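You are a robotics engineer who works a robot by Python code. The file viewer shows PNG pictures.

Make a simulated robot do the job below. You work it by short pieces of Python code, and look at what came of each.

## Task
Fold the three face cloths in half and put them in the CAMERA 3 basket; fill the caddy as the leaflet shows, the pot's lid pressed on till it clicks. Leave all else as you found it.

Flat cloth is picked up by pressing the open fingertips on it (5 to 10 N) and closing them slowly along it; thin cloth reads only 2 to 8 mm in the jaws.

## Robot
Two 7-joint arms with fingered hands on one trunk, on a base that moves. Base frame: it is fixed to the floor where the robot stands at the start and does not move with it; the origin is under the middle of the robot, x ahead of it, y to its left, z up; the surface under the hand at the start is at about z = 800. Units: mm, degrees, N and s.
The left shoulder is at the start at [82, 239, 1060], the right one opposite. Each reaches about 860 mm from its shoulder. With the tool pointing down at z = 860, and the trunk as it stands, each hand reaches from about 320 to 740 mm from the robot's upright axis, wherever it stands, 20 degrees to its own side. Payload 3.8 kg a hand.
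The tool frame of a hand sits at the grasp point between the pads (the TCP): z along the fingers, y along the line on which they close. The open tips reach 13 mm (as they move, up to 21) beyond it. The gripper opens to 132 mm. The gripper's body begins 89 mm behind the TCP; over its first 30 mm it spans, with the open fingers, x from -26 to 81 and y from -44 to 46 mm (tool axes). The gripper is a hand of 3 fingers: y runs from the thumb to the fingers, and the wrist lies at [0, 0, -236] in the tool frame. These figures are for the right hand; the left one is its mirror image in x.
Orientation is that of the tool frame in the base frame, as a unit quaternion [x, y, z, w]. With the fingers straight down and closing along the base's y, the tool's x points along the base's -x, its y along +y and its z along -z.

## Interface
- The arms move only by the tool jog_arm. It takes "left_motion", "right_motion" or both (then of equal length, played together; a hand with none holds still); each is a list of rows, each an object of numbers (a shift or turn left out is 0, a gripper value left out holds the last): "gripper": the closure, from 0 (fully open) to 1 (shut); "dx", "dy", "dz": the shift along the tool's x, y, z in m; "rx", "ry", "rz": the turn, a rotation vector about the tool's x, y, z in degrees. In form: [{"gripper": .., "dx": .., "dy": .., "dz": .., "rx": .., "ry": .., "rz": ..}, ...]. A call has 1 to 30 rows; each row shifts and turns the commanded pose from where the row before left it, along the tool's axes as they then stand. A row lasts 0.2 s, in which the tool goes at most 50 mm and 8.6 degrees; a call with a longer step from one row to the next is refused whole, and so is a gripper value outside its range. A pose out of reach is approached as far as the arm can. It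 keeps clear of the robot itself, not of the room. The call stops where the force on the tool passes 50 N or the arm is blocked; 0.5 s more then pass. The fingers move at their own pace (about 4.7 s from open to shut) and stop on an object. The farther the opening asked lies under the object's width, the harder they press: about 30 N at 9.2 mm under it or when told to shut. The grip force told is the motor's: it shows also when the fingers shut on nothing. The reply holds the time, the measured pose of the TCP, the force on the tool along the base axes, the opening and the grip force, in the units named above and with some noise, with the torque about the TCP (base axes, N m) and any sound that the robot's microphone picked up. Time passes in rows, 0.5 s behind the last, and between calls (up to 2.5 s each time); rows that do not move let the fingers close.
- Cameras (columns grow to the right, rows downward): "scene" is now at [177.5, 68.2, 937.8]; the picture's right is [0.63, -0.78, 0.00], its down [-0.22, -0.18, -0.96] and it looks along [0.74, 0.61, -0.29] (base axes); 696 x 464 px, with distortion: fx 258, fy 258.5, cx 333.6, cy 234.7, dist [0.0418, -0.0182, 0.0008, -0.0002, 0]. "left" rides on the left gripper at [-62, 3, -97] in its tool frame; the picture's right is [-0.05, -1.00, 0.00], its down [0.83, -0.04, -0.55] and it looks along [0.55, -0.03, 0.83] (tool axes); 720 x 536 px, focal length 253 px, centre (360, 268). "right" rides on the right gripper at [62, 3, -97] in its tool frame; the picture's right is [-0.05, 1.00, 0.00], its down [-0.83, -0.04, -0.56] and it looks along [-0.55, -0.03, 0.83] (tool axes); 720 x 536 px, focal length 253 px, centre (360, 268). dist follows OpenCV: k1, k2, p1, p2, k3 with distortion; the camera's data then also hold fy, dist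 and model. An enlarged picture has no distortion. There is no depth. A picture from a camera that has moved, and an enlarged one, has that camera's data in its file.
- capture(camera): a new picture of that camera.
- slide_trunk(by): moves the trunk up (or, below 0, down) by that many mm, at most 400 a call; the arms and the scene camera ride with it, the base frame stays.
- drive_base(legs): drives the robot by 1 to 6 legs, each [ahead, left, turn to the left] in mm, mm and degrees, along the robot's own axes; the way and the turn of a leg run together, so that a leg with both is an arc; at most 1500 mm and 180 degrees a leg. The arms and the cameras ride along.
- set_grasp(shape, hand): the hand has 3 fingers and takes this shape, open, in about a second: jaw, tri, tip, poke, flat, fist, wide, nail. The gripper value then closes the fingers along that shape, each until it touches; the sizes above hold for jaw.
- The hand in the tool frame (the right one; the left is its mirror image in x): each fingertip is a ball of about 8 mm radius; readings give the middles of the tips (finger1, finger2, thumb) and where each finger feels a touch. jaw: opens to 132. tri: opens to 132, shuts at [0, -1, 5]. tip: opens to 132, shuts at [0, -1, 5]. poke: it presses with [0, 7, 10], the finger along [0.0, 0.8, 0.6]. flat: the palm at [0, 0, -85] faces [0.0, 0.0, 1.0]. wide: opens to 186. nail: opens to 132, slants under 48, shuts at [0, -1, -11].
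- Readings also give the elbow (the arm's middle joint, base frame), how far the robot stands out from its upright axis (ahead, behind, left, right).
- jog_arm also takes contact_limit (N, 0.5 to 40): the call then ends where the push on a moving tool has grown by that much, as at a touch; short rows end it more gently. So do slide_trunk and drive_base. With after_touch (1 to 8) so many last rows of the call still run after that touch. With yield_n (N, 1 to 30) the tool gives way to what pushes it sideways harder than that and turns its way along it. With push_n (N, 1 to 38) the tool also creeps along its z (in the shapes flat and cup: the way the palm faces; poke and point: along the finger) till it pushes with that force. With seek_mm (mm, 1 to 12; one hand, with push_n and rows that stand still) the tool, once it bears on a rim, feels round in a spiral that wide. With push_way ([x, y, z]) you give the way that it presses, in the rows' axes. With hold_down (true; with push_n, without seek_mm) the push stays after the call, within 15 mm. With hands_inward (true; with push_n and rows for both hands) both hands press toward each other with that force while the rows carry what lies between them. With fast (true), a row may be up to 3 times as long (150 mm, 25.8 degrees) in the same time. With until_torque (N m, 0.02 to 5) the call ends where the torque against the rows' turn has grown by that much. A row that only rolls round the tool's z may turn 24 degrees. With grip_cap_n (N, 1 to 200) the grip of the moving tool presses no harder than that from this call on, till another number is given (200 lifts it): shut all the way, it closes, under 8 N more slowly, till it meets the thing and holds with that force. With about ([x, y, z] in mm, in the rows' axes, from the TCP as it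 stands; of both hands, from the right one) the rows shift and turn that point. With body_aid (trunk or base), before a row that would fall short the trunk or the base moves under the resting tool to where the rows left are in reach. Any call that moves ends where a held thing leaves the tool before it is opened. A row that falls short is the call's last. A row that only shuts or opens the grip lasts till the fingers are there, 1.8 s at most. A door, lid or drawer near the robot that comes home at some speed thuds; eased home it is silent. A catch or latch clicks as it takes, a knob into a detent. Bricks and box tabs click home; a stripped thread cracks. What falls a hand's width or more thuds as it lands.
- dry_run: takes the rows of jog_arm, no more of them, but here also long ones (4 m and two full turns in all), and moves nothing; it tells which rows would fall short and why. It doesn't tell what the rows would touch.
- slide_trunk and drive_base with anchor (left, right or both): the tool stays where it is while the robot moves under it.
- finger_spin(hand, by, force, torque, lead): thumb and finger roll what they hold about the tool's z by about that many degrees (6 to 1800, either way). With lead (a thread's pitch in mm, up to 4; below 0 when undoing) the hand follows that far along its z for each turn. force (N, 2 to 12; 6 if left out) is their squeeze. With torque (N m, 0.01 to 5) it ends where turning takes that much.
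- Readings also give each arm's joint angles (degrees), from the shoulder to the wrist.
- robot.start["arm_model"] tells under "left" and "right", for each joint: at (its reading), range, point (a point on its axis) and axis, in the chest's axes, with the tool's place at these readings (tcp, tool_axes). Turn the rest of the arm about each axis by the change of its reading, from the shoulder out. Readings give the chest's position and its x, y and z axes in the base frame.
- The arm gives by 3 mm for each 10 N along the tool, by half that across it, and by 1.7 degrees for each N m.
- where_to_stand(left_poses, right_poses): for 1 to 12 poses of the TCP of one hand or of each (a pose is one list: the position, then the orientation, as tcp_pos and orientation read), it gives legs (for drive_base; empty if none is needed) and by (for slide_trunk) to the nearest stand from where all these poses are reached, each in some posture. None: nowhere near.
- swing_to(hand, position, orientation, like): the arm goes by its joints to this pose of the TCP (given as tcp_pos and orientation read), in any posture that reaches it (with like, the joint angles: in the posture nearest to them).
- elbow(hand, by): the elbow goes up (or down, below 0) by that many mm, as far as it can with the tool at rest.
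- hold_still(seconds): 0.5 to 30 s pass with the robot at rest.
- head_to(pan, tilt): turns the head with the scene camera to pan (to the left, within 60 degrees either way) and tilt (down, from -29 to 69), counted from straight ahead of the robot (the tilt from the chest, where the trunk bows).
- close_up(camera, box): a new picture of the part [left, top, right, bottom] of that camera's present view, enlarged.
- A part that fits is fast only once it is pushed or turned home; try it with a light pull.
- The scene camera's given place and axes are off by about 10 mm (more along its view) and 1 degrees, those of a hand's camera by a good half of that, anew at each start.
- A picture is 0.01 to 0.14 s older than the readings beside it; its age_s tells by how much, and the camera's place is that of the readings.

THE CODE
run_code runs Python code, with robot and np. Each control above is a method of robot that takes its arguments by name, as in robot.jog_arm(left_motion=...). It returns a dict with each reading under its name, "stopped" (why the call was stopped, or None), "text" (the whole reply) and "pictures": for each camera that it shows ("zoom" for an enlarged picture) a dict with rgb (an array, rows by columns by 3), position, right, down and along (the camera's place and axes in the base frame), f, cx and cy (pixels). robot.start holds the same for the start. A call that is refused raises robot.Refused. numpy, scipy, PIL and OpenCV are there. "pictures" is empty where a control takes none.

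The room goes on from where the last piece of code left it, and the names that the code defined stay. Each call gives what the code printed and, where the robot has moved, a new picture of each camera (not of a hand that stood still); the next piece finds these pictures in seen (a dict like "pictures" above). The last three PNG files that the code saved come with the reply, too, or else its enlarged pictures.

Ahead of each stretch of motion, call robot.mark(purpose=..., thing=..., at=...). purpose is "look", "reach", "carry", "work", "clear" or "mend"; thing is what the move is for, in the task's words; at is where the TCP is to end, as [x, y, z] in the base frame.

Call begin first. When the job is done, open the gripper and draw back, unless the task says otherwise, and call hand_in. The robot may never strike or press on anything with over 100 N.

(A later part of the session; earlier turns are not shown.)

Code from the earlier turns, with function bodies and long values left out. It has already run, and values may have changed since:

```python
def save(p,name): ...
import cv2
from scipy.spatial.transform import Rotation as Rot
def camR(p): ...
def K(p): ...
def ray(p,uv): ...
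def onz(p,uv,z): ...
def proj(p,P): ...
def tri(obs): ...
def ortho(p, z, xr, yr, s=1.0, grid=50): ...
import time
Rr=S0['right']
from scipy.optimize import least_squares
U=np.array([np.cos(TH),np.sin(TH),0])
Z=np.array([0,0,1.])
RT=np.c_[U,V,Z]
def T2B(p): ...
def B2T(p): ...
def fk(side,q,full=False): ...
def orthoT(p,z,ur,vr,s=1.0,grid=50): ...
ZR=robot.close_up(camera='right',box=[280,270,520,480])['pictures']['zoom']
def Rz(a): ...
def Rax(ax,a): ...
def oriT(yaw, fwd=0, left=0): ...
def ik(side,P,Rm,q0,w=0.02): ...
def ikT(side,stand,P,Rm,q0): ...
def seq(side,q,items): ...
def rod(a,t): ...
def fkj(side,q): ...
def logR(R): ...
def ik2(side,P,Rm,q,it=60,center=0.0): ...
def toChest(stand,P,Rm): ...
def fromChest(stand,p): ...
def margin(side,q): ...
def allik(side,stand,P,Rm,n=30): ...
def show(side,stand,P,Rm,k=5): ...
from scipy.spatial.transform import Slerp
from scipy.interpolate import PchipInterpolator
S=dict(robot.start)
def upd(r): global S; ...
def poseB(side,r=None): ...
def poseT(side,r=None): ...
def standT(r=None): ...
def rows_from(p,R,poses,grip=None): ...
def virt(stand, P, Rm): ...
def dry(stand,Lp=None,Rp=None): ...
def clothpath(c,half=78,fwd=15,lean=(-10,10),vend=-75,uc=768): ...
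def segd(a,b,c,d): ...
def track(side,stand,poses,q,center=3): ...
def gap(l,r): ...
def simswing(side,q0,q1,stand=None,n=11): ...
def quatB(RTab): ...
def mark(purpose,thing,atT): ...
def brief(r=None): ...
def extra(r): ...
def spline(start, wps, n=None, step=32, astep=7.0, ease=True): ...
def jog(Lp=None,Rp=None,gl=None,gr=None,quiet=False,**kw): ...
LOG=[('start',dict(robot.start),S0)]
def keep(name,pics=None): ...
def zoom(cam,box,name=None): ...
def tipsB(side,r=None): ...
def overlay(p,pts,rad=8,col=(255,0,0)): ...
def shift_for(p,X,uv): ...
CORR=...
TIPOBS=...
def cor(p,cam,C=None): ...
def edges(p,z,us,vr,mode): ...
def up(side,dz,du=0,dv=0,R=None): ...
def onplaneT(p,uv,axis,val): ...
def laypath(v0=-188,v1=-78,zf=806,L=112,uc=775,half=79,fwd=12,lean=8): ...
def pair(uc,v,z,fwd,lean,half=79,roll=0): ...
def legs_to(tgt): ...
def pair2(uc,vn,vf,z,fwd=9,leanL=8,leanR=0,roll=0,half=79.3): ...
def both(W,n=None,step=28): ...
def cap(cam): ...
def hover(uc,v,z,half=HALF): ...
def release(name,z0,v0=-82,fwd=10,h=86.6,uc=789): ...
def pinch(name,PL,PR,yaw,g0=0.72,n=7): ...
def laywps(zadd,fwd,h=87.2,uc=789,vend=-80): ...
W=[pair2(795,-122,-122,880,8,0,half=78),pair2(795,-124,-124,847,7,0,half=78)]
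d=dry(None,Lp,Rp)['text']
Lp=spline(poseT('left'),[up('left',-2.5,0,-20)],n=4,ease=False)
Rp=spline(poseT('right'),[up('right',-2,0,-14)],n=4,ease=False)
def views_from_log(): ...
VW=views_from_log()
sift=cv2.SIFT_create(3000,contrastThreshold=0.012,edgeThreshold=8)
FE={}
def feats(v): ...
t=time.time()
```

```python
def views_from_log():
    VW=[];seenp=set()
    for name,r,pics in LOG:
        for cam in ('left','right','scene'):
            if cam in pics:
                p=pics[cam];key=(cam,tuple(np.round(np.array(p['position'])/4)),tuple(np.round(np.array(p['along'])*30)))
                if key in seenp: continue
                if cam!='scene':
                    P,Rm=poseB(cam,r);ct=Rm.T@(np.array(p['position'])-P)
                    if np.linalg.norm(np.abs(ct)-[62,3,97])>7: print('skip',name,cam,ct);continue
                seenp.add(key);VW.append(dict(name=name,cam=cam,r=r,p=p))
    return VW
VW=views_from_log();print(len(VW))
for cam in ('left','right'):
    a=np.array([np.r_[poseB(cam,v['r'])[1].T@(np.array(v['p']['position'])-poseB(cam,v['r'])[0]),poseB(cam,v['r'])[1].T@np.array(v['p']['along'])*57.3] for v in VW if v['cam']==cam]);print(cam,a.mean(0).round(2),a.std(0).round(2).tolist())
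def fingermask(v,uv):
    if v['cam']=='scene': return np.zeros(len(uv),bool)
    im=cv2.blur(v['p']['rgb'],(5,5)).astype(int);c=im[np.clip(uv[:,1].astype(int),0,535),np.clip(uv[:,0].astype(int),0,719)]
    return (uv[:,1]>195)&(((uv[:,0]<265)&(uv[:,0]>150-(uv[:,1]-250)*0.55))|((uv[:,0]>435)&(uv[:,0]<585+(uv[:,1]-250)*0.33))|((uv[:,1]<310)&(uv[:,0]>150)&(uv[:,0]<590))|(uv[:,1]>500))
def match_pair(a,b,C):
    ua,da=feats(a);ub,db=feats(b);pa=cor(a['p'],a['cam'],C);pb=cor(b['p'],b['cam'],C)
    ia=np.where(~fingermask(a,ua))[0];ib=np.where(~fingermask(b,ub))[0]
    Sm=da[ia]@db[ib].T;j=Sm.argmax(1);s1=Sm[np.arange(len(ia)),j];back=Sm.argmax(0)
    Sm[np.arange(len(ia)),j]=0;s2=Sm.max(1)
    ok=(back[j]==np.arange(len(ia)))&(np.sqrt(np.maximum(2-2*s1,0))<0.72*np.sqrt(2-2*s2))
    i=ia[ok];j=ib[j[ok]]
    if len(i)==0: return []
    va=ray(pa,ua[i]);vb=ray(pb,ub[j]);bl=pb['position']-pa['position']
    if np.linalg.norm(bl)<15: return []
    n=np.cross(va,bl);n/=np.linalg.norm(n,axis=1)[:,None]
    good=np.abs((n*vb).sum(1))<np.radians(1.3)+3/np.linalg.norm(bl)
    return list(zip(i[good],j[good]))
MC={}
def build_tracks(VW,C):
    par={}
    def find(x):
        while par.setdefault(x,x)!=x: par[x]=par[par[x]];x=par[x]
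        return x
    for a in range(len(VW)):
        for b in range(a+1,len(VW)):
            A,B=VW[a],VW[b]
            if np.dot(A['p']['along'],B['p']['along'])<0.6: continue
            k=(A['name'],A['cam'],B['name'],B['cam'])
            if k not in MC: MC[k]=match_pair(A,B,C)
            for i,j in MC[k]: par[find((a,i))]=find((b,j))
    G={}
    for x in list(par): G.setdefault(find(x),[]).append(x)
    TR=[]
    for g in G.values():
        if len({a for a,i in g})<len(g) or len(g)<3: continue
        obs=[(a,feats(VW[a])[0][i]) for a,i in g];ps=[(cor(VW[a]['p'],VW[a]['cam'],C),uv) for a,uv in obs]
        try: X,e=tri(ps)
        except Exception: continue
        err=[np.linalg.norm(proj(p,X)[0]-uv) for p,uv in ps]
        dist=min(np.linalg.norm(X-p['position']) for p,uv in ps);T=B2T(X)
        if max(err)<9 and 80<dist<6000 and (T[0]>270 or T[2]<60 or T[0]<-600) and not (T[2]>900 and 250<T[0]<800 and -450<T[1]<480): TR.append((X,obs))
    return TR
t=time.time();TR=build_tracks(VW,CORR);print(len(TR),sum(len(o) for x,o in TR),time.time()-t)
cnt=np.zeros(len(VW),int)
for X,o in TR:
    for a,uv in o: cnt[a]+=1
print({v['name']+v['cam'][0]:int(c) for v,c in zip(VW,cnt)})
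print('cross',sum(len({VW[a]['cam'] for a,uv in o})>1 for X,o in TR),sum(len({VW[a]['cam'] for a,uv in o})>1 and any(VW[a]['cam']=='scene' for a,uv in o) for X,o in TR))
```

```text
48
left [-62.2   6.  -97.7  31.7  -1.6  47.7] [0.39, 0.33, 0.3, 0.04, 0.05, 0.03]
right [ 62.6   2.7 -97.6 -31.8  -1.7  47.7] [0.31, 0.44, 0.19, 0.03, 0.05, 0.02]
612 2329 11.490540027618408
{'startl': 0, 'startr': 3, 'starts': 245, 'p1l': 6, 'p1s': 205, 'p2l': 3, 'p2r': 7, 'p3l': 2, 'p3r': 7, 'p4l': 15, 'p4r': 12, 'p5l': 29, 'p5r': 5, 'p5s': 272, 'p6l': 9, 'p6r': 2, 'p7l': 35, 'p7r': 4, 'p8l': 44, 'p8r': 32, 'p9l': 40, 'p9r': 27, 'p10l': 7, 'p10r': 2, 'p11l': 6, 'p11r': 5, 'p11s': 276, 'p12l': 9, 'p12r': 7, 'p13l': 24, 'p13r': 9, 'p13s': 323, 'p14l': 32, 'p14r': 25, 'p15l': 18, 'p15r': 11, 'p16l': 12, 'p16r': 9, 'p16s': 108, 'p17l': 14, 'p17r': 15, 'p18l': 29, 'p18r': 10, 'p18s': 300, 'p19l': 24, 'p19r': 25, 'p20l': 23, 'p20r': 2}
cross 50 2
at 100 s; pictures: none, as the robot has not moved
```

```python
import scipy.sparse as sp
from scipy.sparse.linalg import spsolve
CAMI={'left':0,'right':1,'scene':2}
def jointbasis(side,r):
    # per joint: axis and point in the base frame
    Cp_=np.array(r['chest position']);Cr_=np.array(r['chest axes']).T
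    P,Rm,pts,J=fkj(side,np.array(r[side+'_joint angles']))
    return (Cr_@(J[3:]/200)).T,pts@Cr_.T+Cp_
def skew(v): return np.array([[0,-v[2],v[1]],[v[2],0,-v[0]],[-v[1],v[0],0]])
NG=18+14
def viewG(v):
    # linear map from global params to (rot in base [rad], shift in base) of that camera
    R=camR(v['p']).T;o=np.array(v['p']['position']);G=np.zeros((6,NG));c=CAMI[v['cam']]*6
    G[:3,c:c+3]=R*np.pi/180;G[3:,c+3:c+6]=R
    if v['cam']!='scene':
        ax,pt=jointbasis(v['cam'],v['r']);k=18+7*CAMI[v['cam']]
        for i in range(7): G[:3,k+i]=ax[i]*np.pi/180;G[3:,k+i]=np.cross(ax[i],o-pt[i])*np.pi/180
    return G
def applyd(p,d):
    q=dict(p);R=Rot.from_rotvec(d[:3]).as_matrix()@camR(p).T
    q['position']=np.array(p['position'])+d[3:];q['right'],q['down'],q['along']=R.T;return q
def norm_uv(p,uv):
    d=p.get('dist',None)
    return cv2.undistortPoints(np.array(uv,float).reshape(-1,1,2),K(p),None if d is None else np.array(d,float)).reshape(-1,2)
def bundle(VW,TR,tipobs,it=7,sig=0.45,jsig=0.2,vs=(0.08,0.5),g0=None,verbose=True):
    nv=len(VW);Gs=[viewG(v) for v in VW];g=np.zeros(NG) if g0 is None else g0.copy();dv=np.zeros((nv,6));X=np.array([t[0] for t in TR],float)
    oi=np.array([(k,a) for k,t in enumerate(TR) for a,uv in t[1]]);on=np.array([norm_uv(VW[a]['p'],uv)[0] for t in TR for a,uv in t[1]])
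    ow=np.array([(t[2] if len(t)>2 else 1) for t in TR for a,uv in t[1]])
    prior=np.r_[[.4]*3,[3.5]*3,[.4]*3,[3.5]*3,[.7]*3,[7]*3,[jsig]*14]
    vp=np.tile(np.r_[[np.radians(vs[0])]*3,[vs[1]]*3],nv);N=NG+6*nv
    for k in range(it):
        ps=[applyd(v['p'],G@g+d) for v,G,d in zip(VW,Gs,dv)]
        Rs=np.array([camR(p) for p in ps]);Os=np.array([p['position'] for p in ps])
        R=Rs[oi[:,1]];w=X[oi[:,0]]-Os[oi[:,1]];c=np.einsum('nij,nj->ni',R,w);e=(on-c[:,:2]/c[:,2:])*255/sig*ow[:,None]
        Dp=np.zeros((len(c),2,3));Dp[:,0,0]=Dp[:,1,1]=1/c[:,2];Dp[:,:,2]=-c[:,:2]/c[:,2:]**2;Dp*=255/sig*ow[:,None,None]
        JX=Dp@R;W=np.zeros((len(c),3,3));W[:,0,1]=-w[:,2];W[:,0,2]=w[:,1];W[:,1,0]=w[:,2];W[:,1,2]=-w[:,0];W[:,2,0]=-w[:,1];W[:,2,1]=w[:,0]
        JV=np.concatenate([JX@W,-JX],axis=2);en=np.linalg.norm(e,axis=1);sc=[12,8,4,3,2,2,2,2,2,2][min(k,9)];wt=1/np.sqrt(1+(en/sc)**2)
        JG=JV@np.array(Gs)[oi[:,1]];n=len(c);rr_=np.arange(2*n).reshape(n,2,1)
        def blk(J,cols): return (J*wt[:,None,None]).ravel(),np.broadcast_to(rr_,J.shape).ravel(),np.broadcast_to(cols[:,None,:],J.shape).ravel()
        bs=[blk(JG,np.tile(np.arange(NG),(n,1))),blk(JV,NG+6*oi[:,1:2]+np.arange(6)),blk(JX,N+3*oi[:,0:1]+np.arange(3))]
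        A=sp.csr_matrix((np.concatenate([b[0] for b in bs]),(np.concatenate([b[1] for b in bs]),np.concatenate([b[2] for b in bs]))),shape=(2*n,N+3*len(X)))
        H=(A.T@A).tocsr();b=A.T@(e*wt[:,None]).ravel()
        Hc=H[:N,:N].toarray();pr=np.r_[prior,vp];Hc+=np.diag(1/pr**2);bc=b[:N]-np.r_[g,dv.ravel()]/pr**2
        tipres=[]
        for (v,own,P,uv,sg) in tipobs:
            # v: view dict that sees a fingertip P (told, base frame) of hand 'own'
            G=viewG(v);Gp=np.zeros((3,NG));ax,pt=jointbasis(own,v['r']);kk=18+7*CAMI[own]
            for i in range(7): Gp[:,kk+i]=np.cross(ax[i],P-pt[i])*np.pi/180
            p=applyd(v['p'],G@g);R1=camR(p);w1=P+Gp@g-p['position'];c1=R1@w1
            e1=(norm_uv(p,uv)[0]-c1[:2]/c1[2])*c1[2]/sg;D=np.array([[1,0,-c1[0]/c1[2]],[0,1,-c1[1]/c1[2]]])/sg@R1
            Jg=np.c_[D@skew(w1),-D]@G+D@Gp;Hc[:NG,:NG]+=Jg.T@Jg;bc[:NG]+=Jg.T@e1;tipres.append(e1*sg)
        Hx=np.zeros((len(X),3,3));JXw=JX*wt[:,None,None];np.add.at(Hx,oi[:,0],np.einsum('nki,nkj->nij',JXw,JXw));Hx+=np.eye(3)*1e-5
        Hi=sp.block_diag(list(np.linalg.inv(Hx)),format='csr');B=H[:N,N:]
        Sx=Hc-(B@Hi@B.T).toarray();dc=np.linalg.solve(Sx,bc-B@(Hi@b[N:]));dx=Hi@(b[N:]-B.T@dc)
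        g+=dc[:NG];dv+=dc[NG:].reshape(nv,6);X+=dx.reshape(-1,3)
    sd=np.sqrt(np.diag(np.linalg.inv(Sx)))[:NG]
    if verbose:
        with np.printoptions(precision=2):
            print('median px',np.median(en/ow)*sig,'view rms deg',np.degrees(dv[:,:3]).std(),'mm',dv[:,3:].std())
            for c_ in CAMI: i=CAMI[c_]*6;print(c_,g[i:i+6],'sd',sd[i:i+6])
            print('jl',g[18:25],sd[18:25]);print('jr',g[25:],sd[25:]);print('tips',np.array(tipres).round(1).tolist())
    return g,dv,X,en*sig/ow,oi
S2=[x for x in LOG if x[0]=='p2'][0][1]
TIPS=[]
for cam,pp,PP,uvs in TIPOBS:
    for P_,uv in zip(PP,uvs): TIPS.append((dict(cam=cam,r=S2,p=pp),cam,P_,uv,1.0))
g,dv,Xs,en,oi=bundle(VW,TR,TIPS)
```

```text
median px 0.15998841256171442 view rms deg 0.03296944028974574 mm 0.1514592652163668
left [-0.16  0.15  0.02 -0.16  4.24  3.14] sd [0.12 0.17 0.18 0.63 0.58 1.04]
right [-0.37  0.17 -0.45  4.21  2.49  1.25] sd [0.16 0.13 0.17 0.64 0.62 1.22]
scene [0.01 0.57 0.36 2.5  3.24 0.97] sd [0.2  0.14 0.09 3.01 3.84 6.32]
jl [-0.06  0.19 -0.06  0.25 -0.04  0.27  0.04] [0.14 0.12 0.09 0.12 0.1  0.12 0.18]
jr [-0.12  0.18 -0.2   0.02 -0.27 -0.02 -0.09] [0.14 0.11 0.09 0.11 0.09 0.1  0.18]
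tips [[0.1, 1.0], [-0.4, 0.2], [-0.9, -0.4], [-0.5, 0.1], [0.5, -0.1], [0.4, -1.1]]
at 100 s; pictures: none, as the robot has not moved
```

```python
GC=g.copy()
def cal(p,cam,r=None): return applyd(p,viewG(dict(cam=cam,r=r or S,p=p))@GC)
def poseTrueB(side,r=None):
    r=r or S;P,Rm=poseB(side,r);ax,pt=jointbasis(side,r);d=np.radians(GC[18+7*CAMI[side]:25+7*CAMI[side]])
    return P+(np.cross(ax,P-pt)*d[:,None]).sum(0),Rot.from_rotvec((ax*d[:,None]).sum(0)).as_matrix()@Rm
def poseT(side,r=None):
    p,R=poseTrueB(side,r);return B2T(p),RT.T@R
LG={n:(r,p) for n,r,p in LOG}
def LV(name,cam):
    r,p=[(r,p) for n,r,p in LOG if n==name][-1];return cal(p[cam],cam,r)
for n in ('p3','p2','p20'):
    for s in ('left','right'): print(n,s,B2T(poseB(s,LG[n][0])[0]),poseT(s,LG[n][0])[0])
def samp(p,uv,im=None):
    im=p['rgb'] if im is None else im
    uv=(uv-0.5).astype(np.float32);sh=uv.shape[:-1]
    return cv2.remap(im.astype(np.float32),uv[...,0].reshape(sh[0],-1),uv[...,1].reshape(sh[0],-1),cv2.INTER_CUBIC).reshape(*sh,3)
def circ(x,n=72):
    t=np.linspace(0,2*np.pi,n,endpoint=False);d=np.c_[np.cos(t),np.sin(t),0*t];return np.array([x[0],x[1],x[2]])+x[3]*d,d
def fitcurve(ps,x0,curve,free=None,wins=(3,2,1.2,1.0),score=None,prior=None):
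    # curve(x)->(points,normals) in the table frame; edges are sought along the normals (window in mm)
    x=np.array(x0,float);free=list(range(len(x))) if free is None else free
    for win in wins:
        obs=[];P,Nn=curve(x);s=np.linspace(-win,win,25)
        for p in ps:
            Q=P[:,None]+Nn[:,None]*s[None,:,None];uv=proj(p,T2B(Q.reshape(-1,3))).reshape(len(P),len(s),2)
            H,W=p['rgb'].shape[:2];ok=(uv[...,0].min(1)>2)&(uv[...,0].max(1)<W-2)&(uv[...,1].min(1)>2)&(uv[...,1].max(1)<H-2)
            c=samp(p,uv);gr=np.gradient(c,axis=1)/(s[1]-s[0]);m=np.linalg.norm(gr,axis=2) if score is None else score(gr)
            m=cv2.GaussianBlur(m,(5,1),1);j=m.argmax(1);pk=m.max(1);ok&=(j>0)&(j<len(s)-1)&(pk>0.3*np.percentile(pk[ok],80) if ok.any() else False)
            for i in np.where(ok)[0]:
                a,b,c_=m[i,j[i]-1:j[i]+2];f=j[i]+0.5*(a-c_)/(a-2*b+c_-1e-9);e=uv[i,0]+(uv[i,-1]-uv[i,0])*f/(len(s)-1)
                tg=np.cross(Nn[i],Z) if abs(Nn[i][2])<.5 else np.cross(Nn[i],U);t2=proj(p,T2B(P[i]+tg*.5))[0]-proj(p,T2B(P[i]-tg*.5))[0];n2=np.array([-t2[1],t2[0]])/np.linalg.norm(t2)
                obs.append((id(p),i,e,n2*np.linalg.norm(T2B(P[i])-p['position'])/p['f']))
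        by=[(p,np.array([o[1] for o in obs if o[0]==id(p)],int),np.array([o[2] for o in obs if o[0]==id(p)]),np.array([o[3] for o in obs if o[0]==id(p)])) for p in ps]
        def f(y):
            xx=x.copy();xx[free]=y;PP=T2B(curve(xx)[0]);return np.concatenate([((proj(p,PP[i])-e)*n2).sum(1) for p,i,e,n2 in by if len(i)])
        sol=least_squares(f,x[free],loss='cauchy',f_scale=0.35);x[free]=sol.x
    return x,(len(sol.fun),round(float(np.median(np.abs(sol.fun))),2))
def drawc(p,curves,crop=None,scale=None,size=330,closed=True):
    pts=[proj(p,T2B(c)) for c in curves];a=np.concatenate(pts);c=(a.min(0)+a.max(0))/2;h=max((a.max(0)-a.min(0)).max()*0.65,12)
    k=size/(2*h);M=np.array([[k,0,size/2-k*(c[0]-.5)-.5],[0,k,size/2-k*(c[1]-.5)-.5]])
    im=cv2.warpAffine(p['rgb'],M,(size,size),flags=cv2.INTER_CUBIC)
    for q in pts:
        for w in ((q-c)*k+size/2-.5)[::2]: cv2.circle(im,(int(round(w[0]*16)),int(round(w[1]*16))),12,(255,0,0),-1,cv2.LINE_AA,4)
    return im
def sheet(ims,name,cols=3):
    ims=list(ims)
    while len(ims)%cols: ims.append(np.zeros_like(ims[0]))
    save(np.vstack([np.hstack(ims[i:i+cols]) for i in range(0,len(ims),cols)]),name)
X,e=tri([(LV('p5','left'),(577,80)),(LV('p13','left'),(511,92)),(LV('p18','left'),(565,124))]);print(B2T(X),e)
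c1v=[LV('p5','left'),LV('p13','left'),LV('p18','left'),LV('p6','left'),cal(ZR,'right',robot.start)]
cup1,q=fitcurve(c1v,np.r_[B2T(X),32],circ,score=lambda gr:-gr.sum(2));print(cup1,q)
X,e=tri([(LV('p6','left'),(517,112)),(LV('p19','left'),(690,128))]);print(B2T(X),e)
c2v=[LV('p6','left'),LV('p19','left'),LV('p14','left'),cal(ZR,'right',robot.start)]
cup2,q=fitcurve(c2v,np.r_[B2T(X),32],circ,score=lambda gr:-gr.sum(2));print(cup2,q)
sheet([drawc(p,[circ(cup1)[0]]) for p in c1v]+[drawc(p,[circ(cup2)[0]]) for p in c2v],'a.png')
```

```text
p3 left [502.9  35.3 816.4] [502.1  37.9 816. ]
p3 right [343.6  47.  819.6] [345.6  44.9 818.5]
p2 left [501.9  41.2 869.5] [501.1  43.8 869. ]
p2 right [346.   42.7 869.5] [348.   40.7 868.5]
p20 left [ 873.4 -142.3  844. ] [ 872.6 -140.1  843.6]
p20 right [ 716.5 -133.   847.1] [ 717.9 -136.5  846.1]
[ 682.8 -337.8  891.7] [1.0, 0.5, 0.5]
[ 679.8 -337.3  891.1   31.6] (194, 0.34)
[ 928.  -320.2  896.6] [1.2, 1.2]
[ 929.2 -319.8  895.1   32.7] (110, 0.38)
at 100 s; pictures: a.png
```

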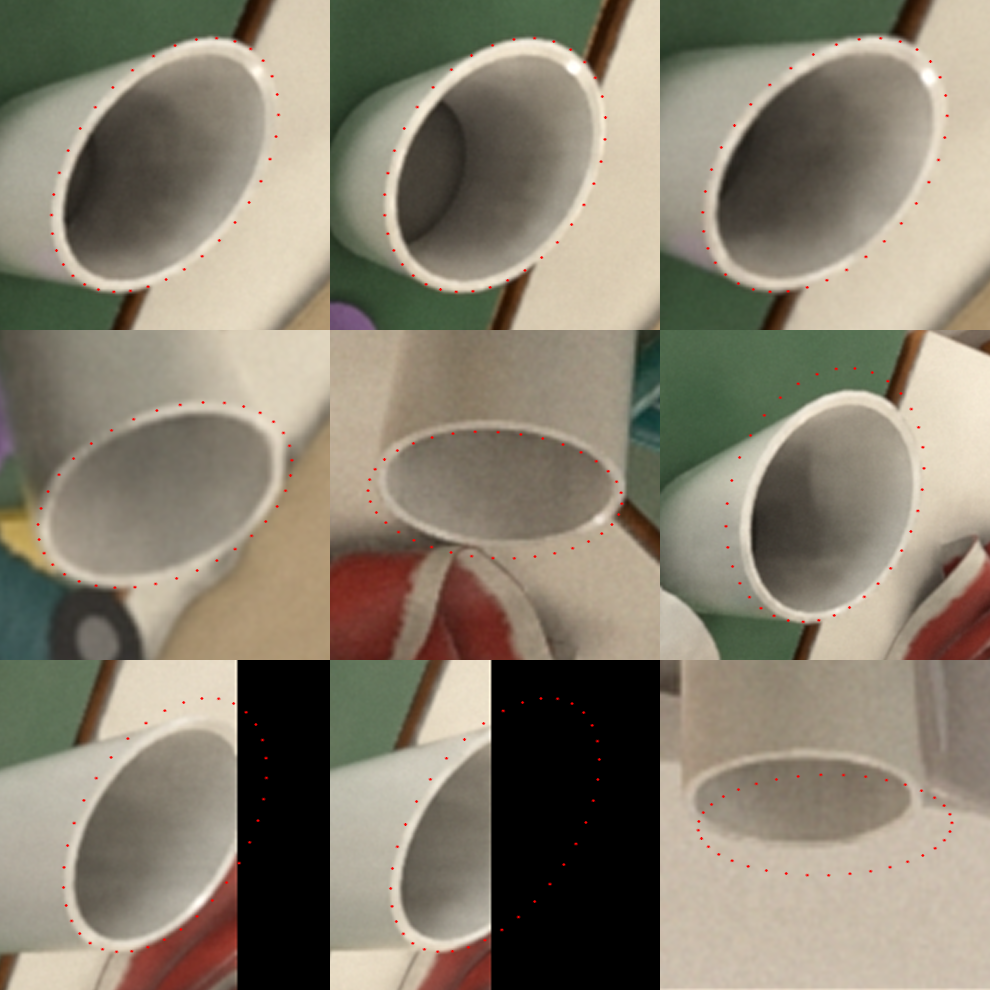

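```python
inner=lambda gr:gr.sum(2)
cup1i,q=fitcurve(c1v[:4],[680,-337,891,28.5],circ,score=inner);print(cup1i,q)
x0=np.r_[B2T(onz(c2v[0],(517,112),cup1i[2])),cup1i[3]];print(x0)
cup2i,q=fitcurve(c2v[:3],x0,circ,free=[0,1,2],wins=(4,3,2,1),score=inner);print(cup2i,q)
sheet([drawc(p,[circ(cup2i)[0]]) for p in c2v]+[drawc(p,[circ(cup1i)[0]]) for p in c1v[:2]],'a.png')
r0c=cal(Rr,'right',robot.start)
A=orthoT(r0c,828,(560,860),(60,460),2.4,grid=20);A.save('b.png')
B=orthoT(LV('p19','right'),828,(560,860),(-20,380),2.4,grid=20);B.save('c.png')
```

```text
[ 679.8 -337.5  890.9   28.2] (237, 0.26)
[ 931.  -324.9  890.9   28.2]
[ 928.7 -326.6  890.1   28.2] (155, 0.26)
at 100 s; pictures: a.png, b.png, c.png
```

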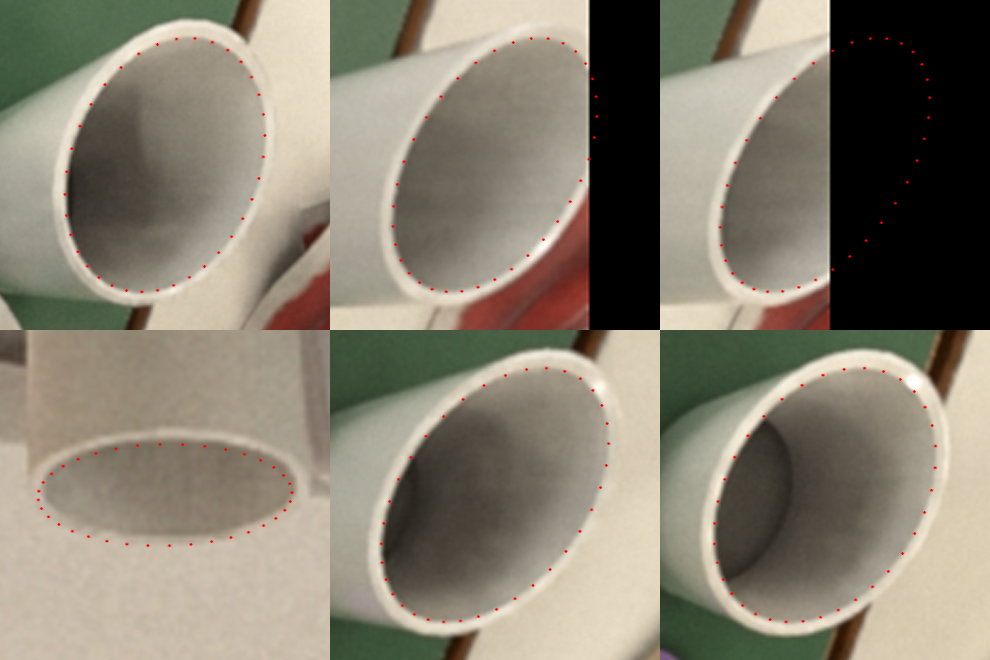

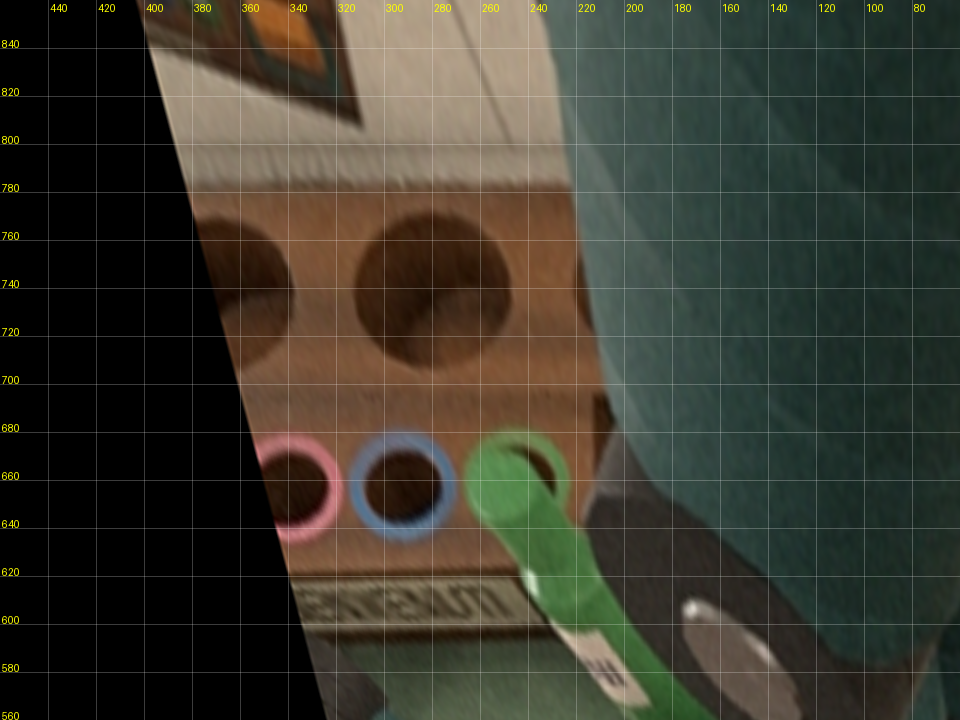

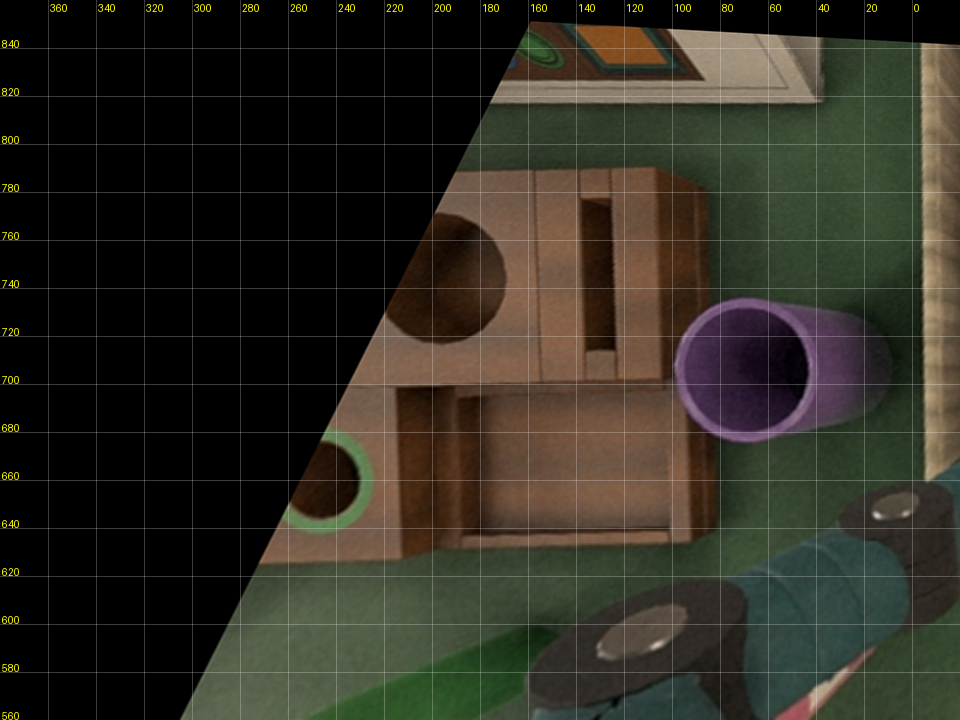

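```python
def timed(side,wps,ts,n):
    # waypoints reached at row numbers ts
    p,R=poseT(side);P=np.array([p]+[np.array(w[0],float) for w in wps]);Rs=Rot.from_matrix([R]+[w[1] for w in wps]);T=np.r_[0,ts].astype(float)
    t=np.minimum(np.arange(1,n+1),T[-1]);from scipy.interpolate import CubicHermiteSpline
    f=PchipInterpolator(T,P);dv_=f.derivative()(T);dv_[0]*=0.5;dv_[-1]*=0.3
    return list(zip(CubicHermiteSpline(T,P,dv_)(t),Slerp(T,Rs)(t).as_matrix()))
def check(Lp=None,Rp=None):
    ok=True
    for s,ps in (('left',Lp),('right',Rp)):
        if ps:
            rw=rows_from(*poseT(s),ps);a=max(np.linalg.norm([r['dx'],r['dy'],r['dz']])*1000 for r in rw);b=max(np.linalg.norm([r['rx'],r['ry'],r['rz']]) for r in rw)
            print(s,len(rw),'max step %.0f mm %.1f deg'%(a,b));ok&=(a<=50 and b<=8.6)
    d=dry(None,Lp,Rp)['text'];print(d.split('fingertips at')[0][:420]);return ok and 'every row' in d
Lp=timed('left',[([872,-141,875],oriT(0,7)),([830,-170,935],oriT(0,8)),([735,-275,945],oriT(0,4)),([680,-337.3,925],oriT(0))],[2,6,13,19],19)
Rp=timed('right',[([716,-137,880],oriT(180,8)),([640,-200,950],oriT(175,5)),([500,-400,985],oriT(155,0)),([385,-560,985],oriT(135,0))],[2,6,13,19],19)
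if check(Lp,Rp):
    mark('reach','near cup',[680,-337.3,925]);r=jog(Lp,Rp,[None,None]+[0.33]*17,[None,None]+[0.33]*17)
```

```text
left 19 max step 23 mm 0.7 deg
right 19 max step 40 mm 3.3 deg
every row is in reach
left 
t 104.0 stopped None stand [ 120.3 -118.3  -20.8] chest [195.7, -65.1, 1065.0]
  left [ 681.7 -338.1  924.4] x [-100.   -0.   -1.] z [   0.5    0.1 -100. ] open 87.3 grip 0.1 F [ 0.4  0.1 -0.2] q [124.  29. -74.  56. -85.  96. -15.]
  right [ 385.  -560.3  981.8] x [ 71. -70.  -0.] z [  -0.1    0.5 -100. ] open 87.9 grip 0.1 F [-0.2  0.1 -0.1] q [114. 101. -64. 120. -67.  99. -16.]
  extra {"left joints allow a turn about the tool's z of": [150.0, -190.0], "right joints allow a turn about the tool's z of": [190.0, -150.0]}
at 104 s; pictures: scene, right, left
```

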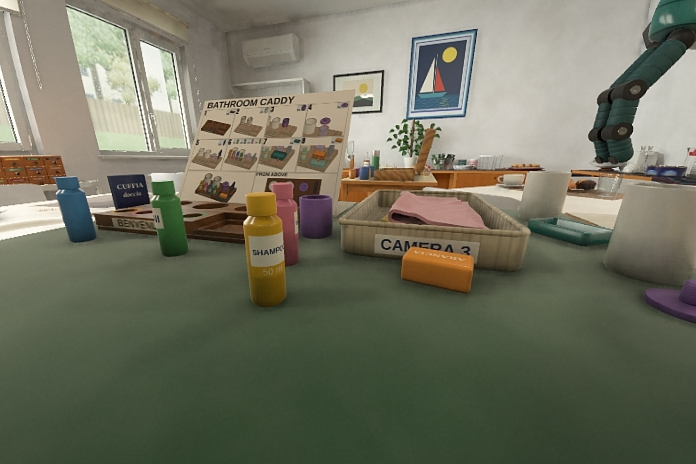

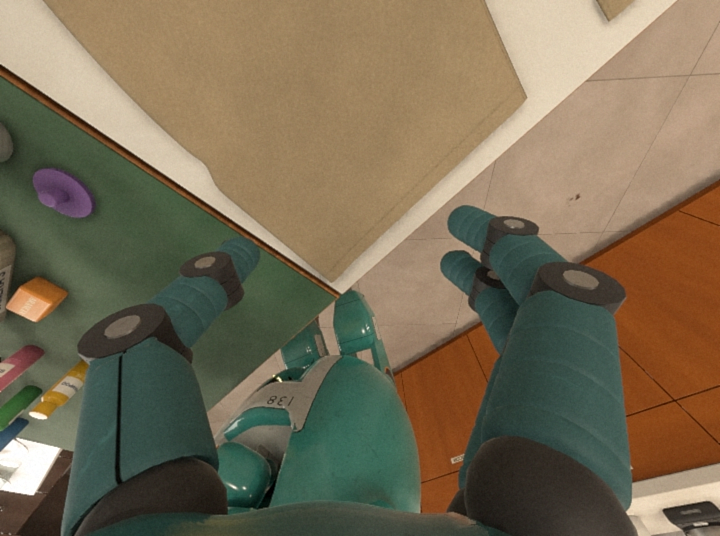

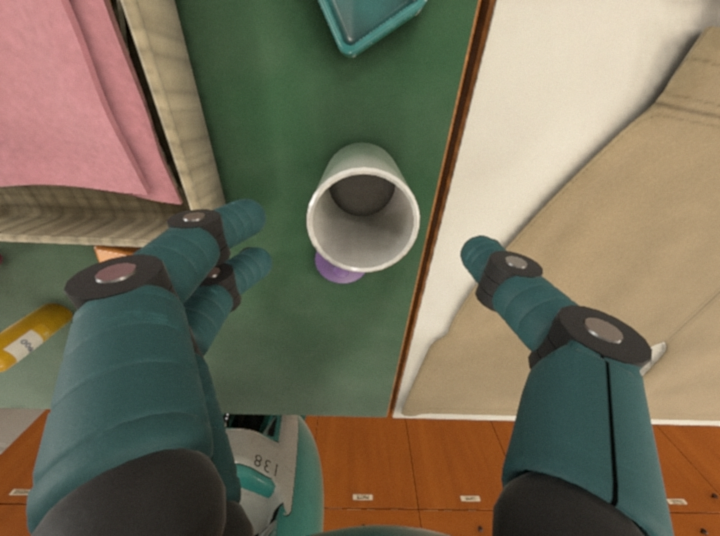

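```python
P21=keep('p21')
def zc(cam,box): return cal(zoom(cam,box),cam)
def boxfor(cam,PT,half):
    p=cal(seen_now(cam),cam);uv=proj(p,T2B(PT))[0];H,W=p['rgb'].shape[:2];hy=half*H/W
    x0=np.clip(uv[0]-half,0,W-2*half);y0=np.clip(uv[1]-hy,0,H-2*hy);return [x0,y0,x0+2*half,y0+2*hy]
_capc={}
def seen_now(cam):
    k=(cam,S['time_s'])
    if k not in _capc: _capc[k]=cap(cam)
    return _capc[k]
z=zc('left',[270,130,470,280])
c,q=fitcurve([z],cup1i,circ,free=[0,1,3],score=inner);print(c,q)
co,q=fitcurve([z],np.r_[c[:3],31.5],circ,free=[0,1,3],score=lambda gr:-gr.sum(2),wins=(2,1));print(co,q)
save(drawc(z,[circ(c)[0],circ(co)[0]],size=600),'a.png')
if np.linalg.norm(c[:2]-cup1i[:2])<4:
    tgt=[c[0],c[1],874]
    Lp=timed('left',[(tgt,oriT(0))],[4],4)
    mark('reach','near cup',tgt);r=jog(Lp,None,0.40)
    r=upd(robot.jog_arm(left_motion=[{'gripper':1.0}],grip_cap_n=18));brief();extra(r);print(r['left_fingertips'])
```

```text
[ 679.6 -337.2  890.9   28.2] (50, 0.03)
[ 679.6 -337.2  890.9   31.3] (70, 0.03)
t 105.2 stopped None stand [ 120.3 -118.3  -20.8] chest [195.7, -65.4, 1065.1]
  left [ 679.  -337.   874.7] x [-100.    0.    0.] z [  -0.2   -0.2 -100. ] open 77.7 grip 0.0 F [0.1 0.2 0.1] q [120.  29. -75.  59. -86.  92. -14.]
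  right [ 384.7 -560.6  981.9] x [ 71. -70.  -0.] z [  -0.1    0.2 -100. ] open 87.9 grip 0.0 F [-0.2  0.2  0. ] q [114. 101. -64. 120. -67.  99. -16.]
  extra {"left joints allow a turn about the tool's z of": [150.0, -180.0]}
t 107.1 stopped None stand [ 120.3 -118.3  -20.8] chest [195.7, -65.3, 1065.1]
  left [ 679.3 -336.8  874.5] x [-100.    0.    0.] z [  -0.2   -0.2 -100. ] open 54.3 grip 18.4 F [ 0.1 -0.  -0.2] q [120.  29. -75.  59. -86.  92. -14.]
  right [ 384.8 -560.5  981.9] x [ 71. -70.  -0.] z [  -0.1    0.2 -100. ] open 87.9 grip 0.1 F [-0.2  0.2  0.1] q [114. 101. -64. 120. -67.  99. -16.]
  extra {'left_mean force': [-0.03, 0.06, -0.12], 'left_touch': [[-9.1, 28.7, 4.9], [9.7, 29.5, 5.2], [-0.7, -32.4, 4.7]], 'right_mean force': [-0.29, 0.04, -0.04], "left joints allow a turn about the tool's z of": [150.0, -180.0]}
[[-12.0, 34.0, 5.3], [12.0, 33.7, 5.4], [0.1, -36.6, 4.2]]
at 107 s; pictures: scene, left, a.png
```

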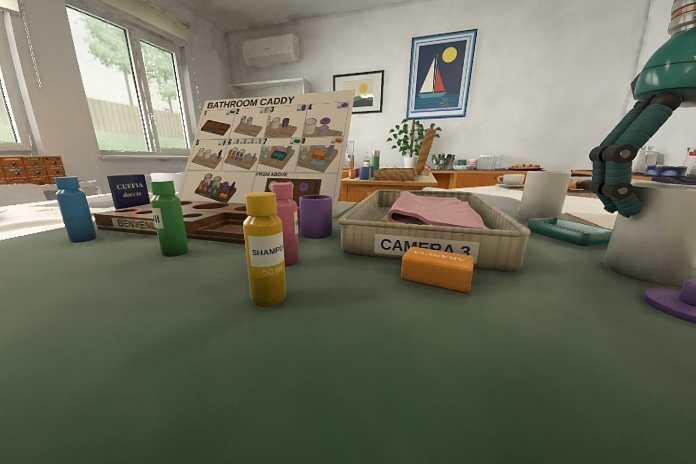

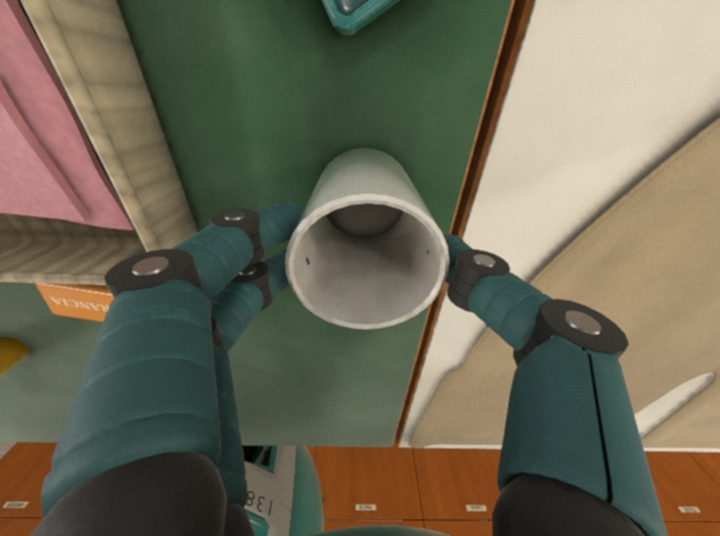

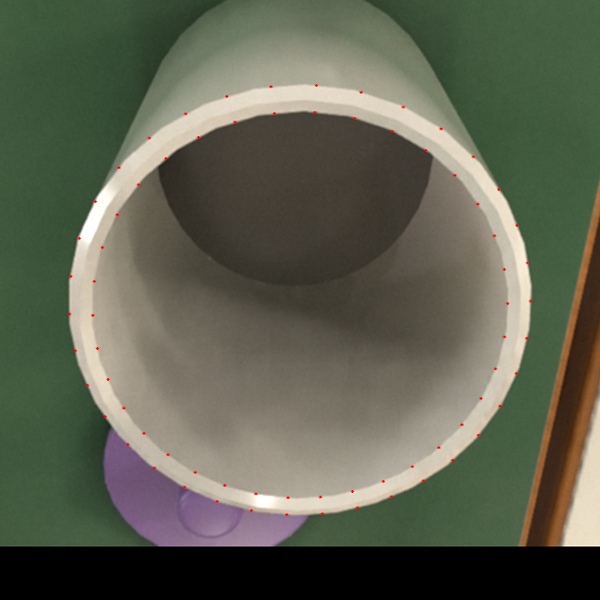

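```python
def rel2T(x,y,z,stand=None):
    s=stand or standT();return Rz(s[2])@np.array([x,y,z],float)+np.array([s[0],s[1],0])
z=zc('left',[260,130,480,345])
c,q=fitcurve([z],np.r_[c[:3],31.3],circ,free=[0,1,2],score=lambda gr:-gr.sum(2),wins=(3,2,1));print(c,q)
p,R=poseT('left');CUPL=R.T@(c[:3]-p);print('rim centre in tool',CUPL)
tgt=rel2T(455,170,995);hd=standT()[2]
Lp=timed('left',[([679,-337,925],oriT(0)),([655,-270,985],oriT(12)),(tgt,oriT(hd+62))],[4,8,14],14)
if check(Lp,None):
    mark('carry','near cup',tgt);r=jog(Lp,None)
    P22=keep('p22',{c_:cap(c_) for c_ in ('left',)})
    if not r['stopped']:
        mark('reach','far cup',rel2T(*(Rz(-hd)@(poseT('right')[0]-np.array([*standT()[:2],0]))),stand=(127,-145,33)))
        r=upd(robot.drive_base(legs=legs_to((127,-145,33))));brief();extra(r)
```

```text
[ 679.8 -337.1  890.8   31.3] (69, 0.05)
rim centre in tool [ -0.5  -0.3 -16.3]
left 14 max step 32 mm 4.9 deg
every row is in reach
left 
t 110.4 stopped None stand [ 120.3 -118.3  -20.8] chest [195.7, -65.3, 1064.9]
  left [ 604.9 -120.1  993.8] x [-75. -66.  -1.] z [   0.3    0.7 -100. ] open 54.0 grip 18.0 F [ 0.  0. -2.] q [124.  71. -68. 110. -70. 100.  42.]
  right [ 384.7 -560.6  981.9] x [ 71. -70.  -0.] z [  -0.2    0.4 -100. ] open 87.9 grip 0.0 F [-0.2  0.3  0.2] q [114. 101. -64. 120. -67.  99. -16.]
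  extra {'left_touch': [[-10.2, 29.2, 4.6], [10.3, 28.0, 5.7], [-1.5, -32.3, 4.2]], "left joints allow a turn about the tool's z of": [210.0, -130.0]}
t 117.4 stopped stopped in leg 1: the robot was blocked (the scanner: something stands in the base's way); the commanded pose is now the measured one stand [ 132.9 -134.8   24.9] chest [201.9, -45.7, 1064.8]
  left [475.6 211.2 993.6] x [  -5. -100.   -1.] z [  -0.4    0.8 -100. ] open 54.0 grip 17.9 F [ 0.   0.3 -1.8] q [124.  71. -68. 110. -70. 100.  42.]
  right [ 636.1 -253.9  981.8] x [100.   1.  -0.] z [  -0.2    0.1 -100. ] open 87.9 grip 0.1 F [-0.5 -0.  -0.1] q [114. 101. -64. 120. -67.  99. -16.]
  extra {'left_touch': [[-10.7, 29.1, 4.6], [10.0, 27.9, 4.8], [-1.0, -32.0, 4.0]], 'stops so far': 1, 'stopped in leg 1': "the robot was blocked (the scanner: something stands in the base's way); the commanded pose is now the measured one"}
at 117 s; pictures: scene, right, left, 144_zoom.png
```

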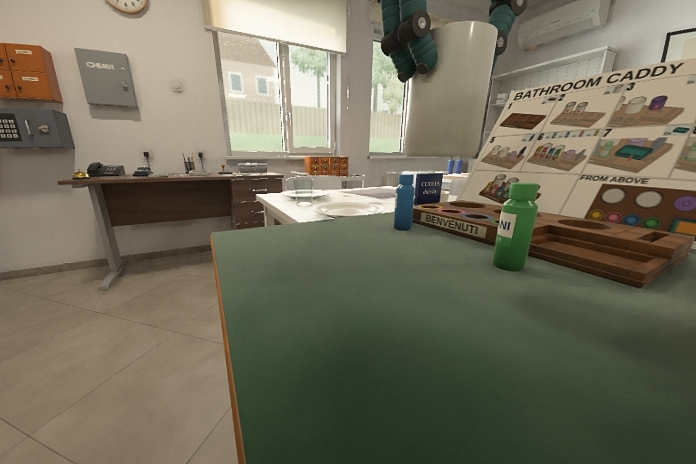

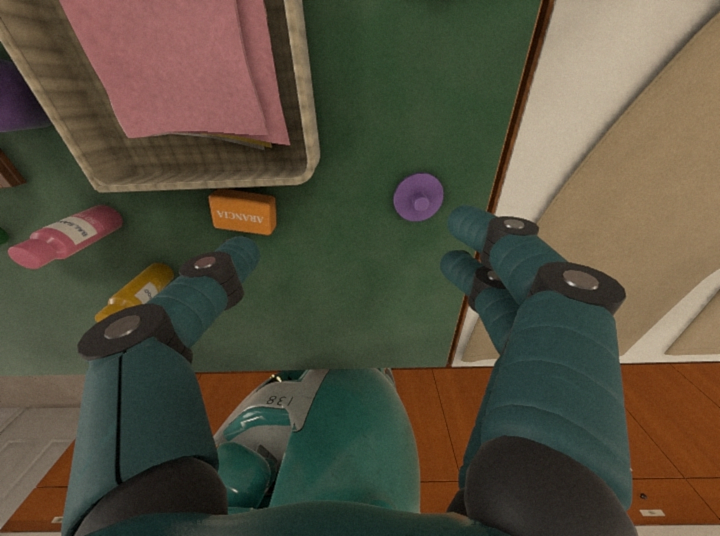

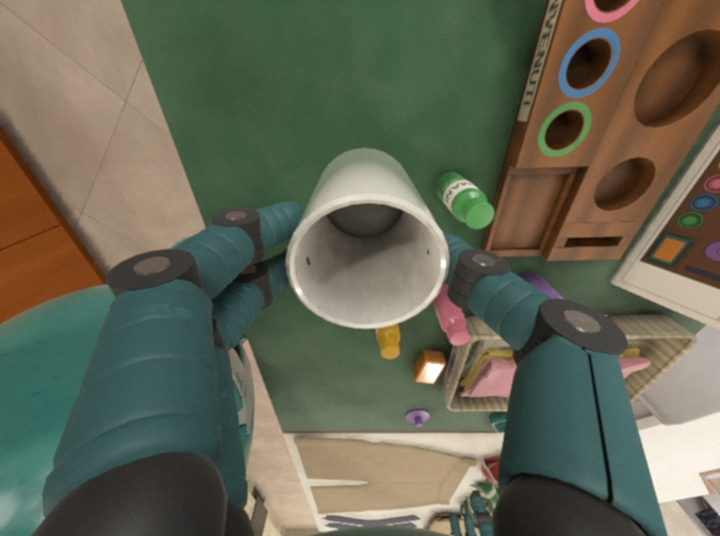

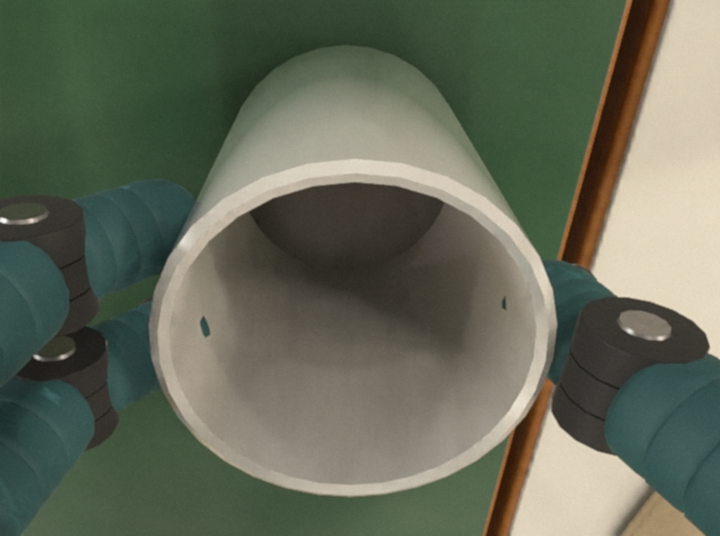

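```python
P23=keep('p23')
z=zc('left',[120,270,400,480]);save(z,'a.png')
l=LV('p23','left')
for uv in [(246,345),(252,370),(255,400),(254,430),(250,460),(246,480)]:
    print(uv,[onplaneT(l,[uv],1,vv)[0].round(0) for vv in (-40,-100,-160)])
print('edge',B2T(onz(l,[(125,5),(200,200),(250,345),(283,432)],800)))
for fwd in (4,8,12,16):
    Rp=[(np.array([800,-300,960.]),oriT(180,fwd*.6)),(np.array([927,-326.6,925.]),oriT(180,fwd)),(np.array([928.7,-326.6,874.]),oriT(180,fwd))]
    print(fwd,dry(None,None,Rp)['text'][:200].replace('\n',' '))
```

```text
(246, 345) [array([301., -40., 834.]), array([ 267., -100.,  784.]), array([ 233., -160.,  735.])]
(252, 370) [array([325., -40., 877.]), array([ 296., -100.,  836.]), array([ 267., -160.,  794.])]
(255, 400) [array([344., -40., 919.]), array([ 319., -100.,  886.]), array([ 293., -160.,  853.])]
(254, 430) [array([355., -40., 954.]), array([ 332., -100.,  927.]), array([ 308., -160.,  900.])]
(250, 460) [array([361., -40., 982.]), array([ 339., -100.,  961.]), array([ 316., -160.,  940.])]
(246, 480) [array([363., -40., 999.]), array([ 341., -100.,  981.]), array([ 319., -160.,  963.])]
edge [[ 282.6  336.5  800. ]
 [ 287.2  173.8  800. ]
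 [ 284.4  -81.2  800. ]
 [ 288.1 -395.9  800. ]]
4 every row is in reach right fingertips at the last pose, as now bent (base frame): [[1012.0, -8.0, 870.0], [990.0, -16.0, 867.0], [962.0, 86.0, 871.0]]
8 every row is in reach right fingertips at the last pose, as now bent (base frame): [[1013.0, -8.0, 871.0], [991.0, -16.0, 867.0], [963.0, 86.0, 871.0]]
12 every row is in reach right fingertips at the last pose, as now bent (base frame): [[1013.0, -8.0, 872.0], [991.0, -16.0, 866.0], [963.0, 86.0, 871.0]]
16 every row is in reach right fingertips at the last pose, as now bent (base frame): [[1013.0, -7.0, 873.0], [992.0, -16.0, 865.0], [963.0, 86.0, 871.0]]
at 117 s; pictures: scene, a.png
```

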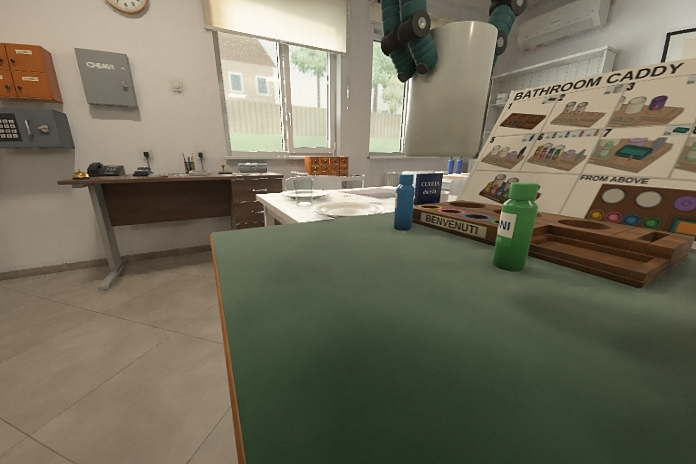

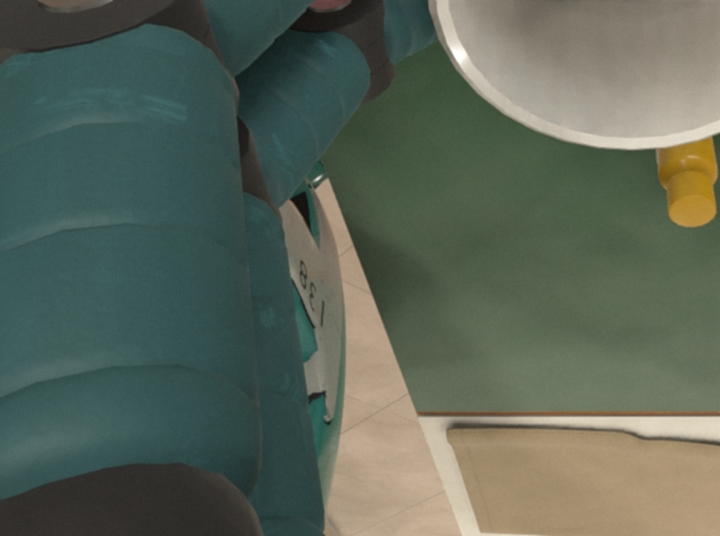

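```python
Rp=timed('right',[([800,-300,965],oriT(180,3)),([925,-326.6,922],oriT(180,5))],[5,11],11)
if check(None,Rp):
    mark('reach','far cup',[928.7,-326.6,874]);r=jog(None,Rp,None,0.33)
    z=zc('right',[260,120,460,290])
    c,q=fitcurve([z],cup2i,circ,free=[0,1,3],score=inner,wins=(4,3,2,1));print(c,q)
    save(drawc(z,[circ(c)[0]],size=500),'a.png')
```

```text
right 11 max step 39 mm 0.6 deg
every row is in reach
right 
t 120.0 stopped None stand [ 132.9 -134.8   24.9] chest [202.0, -45.6, 1064.3]
  left [475.6 211.2 993.6] x [  -5. -100.   -1.] z [  -0.4    0.8 -100. ] open 54.0 grip 17.9 F [ 0.   0.3 -1.7] q [124.  71. -68. 110. -70. 100.  42.]
  right [ 924.6 -326.7  920.9] x [100.   0.   8.] z [  8.2  -0.6 -99.7] open 87.9 grip 0.0 F [-0.6 -0.1  0.1] q [111.  73. -72.  43. -88.  93. -69.]
  extra {'left_touch': [[-10.0, 29.4, 5.8], [10.0, 28.3, 4.9], [-1.9, -31.8, 3.6]], "right joints allow a turn about the tool's z of": [240.0, -100.0], 'stops so far': 1}
[ 928.2 -326.1  890.1   28.6] (61, 0.04)
at 120 s; pictures: scene, right, a.png
```

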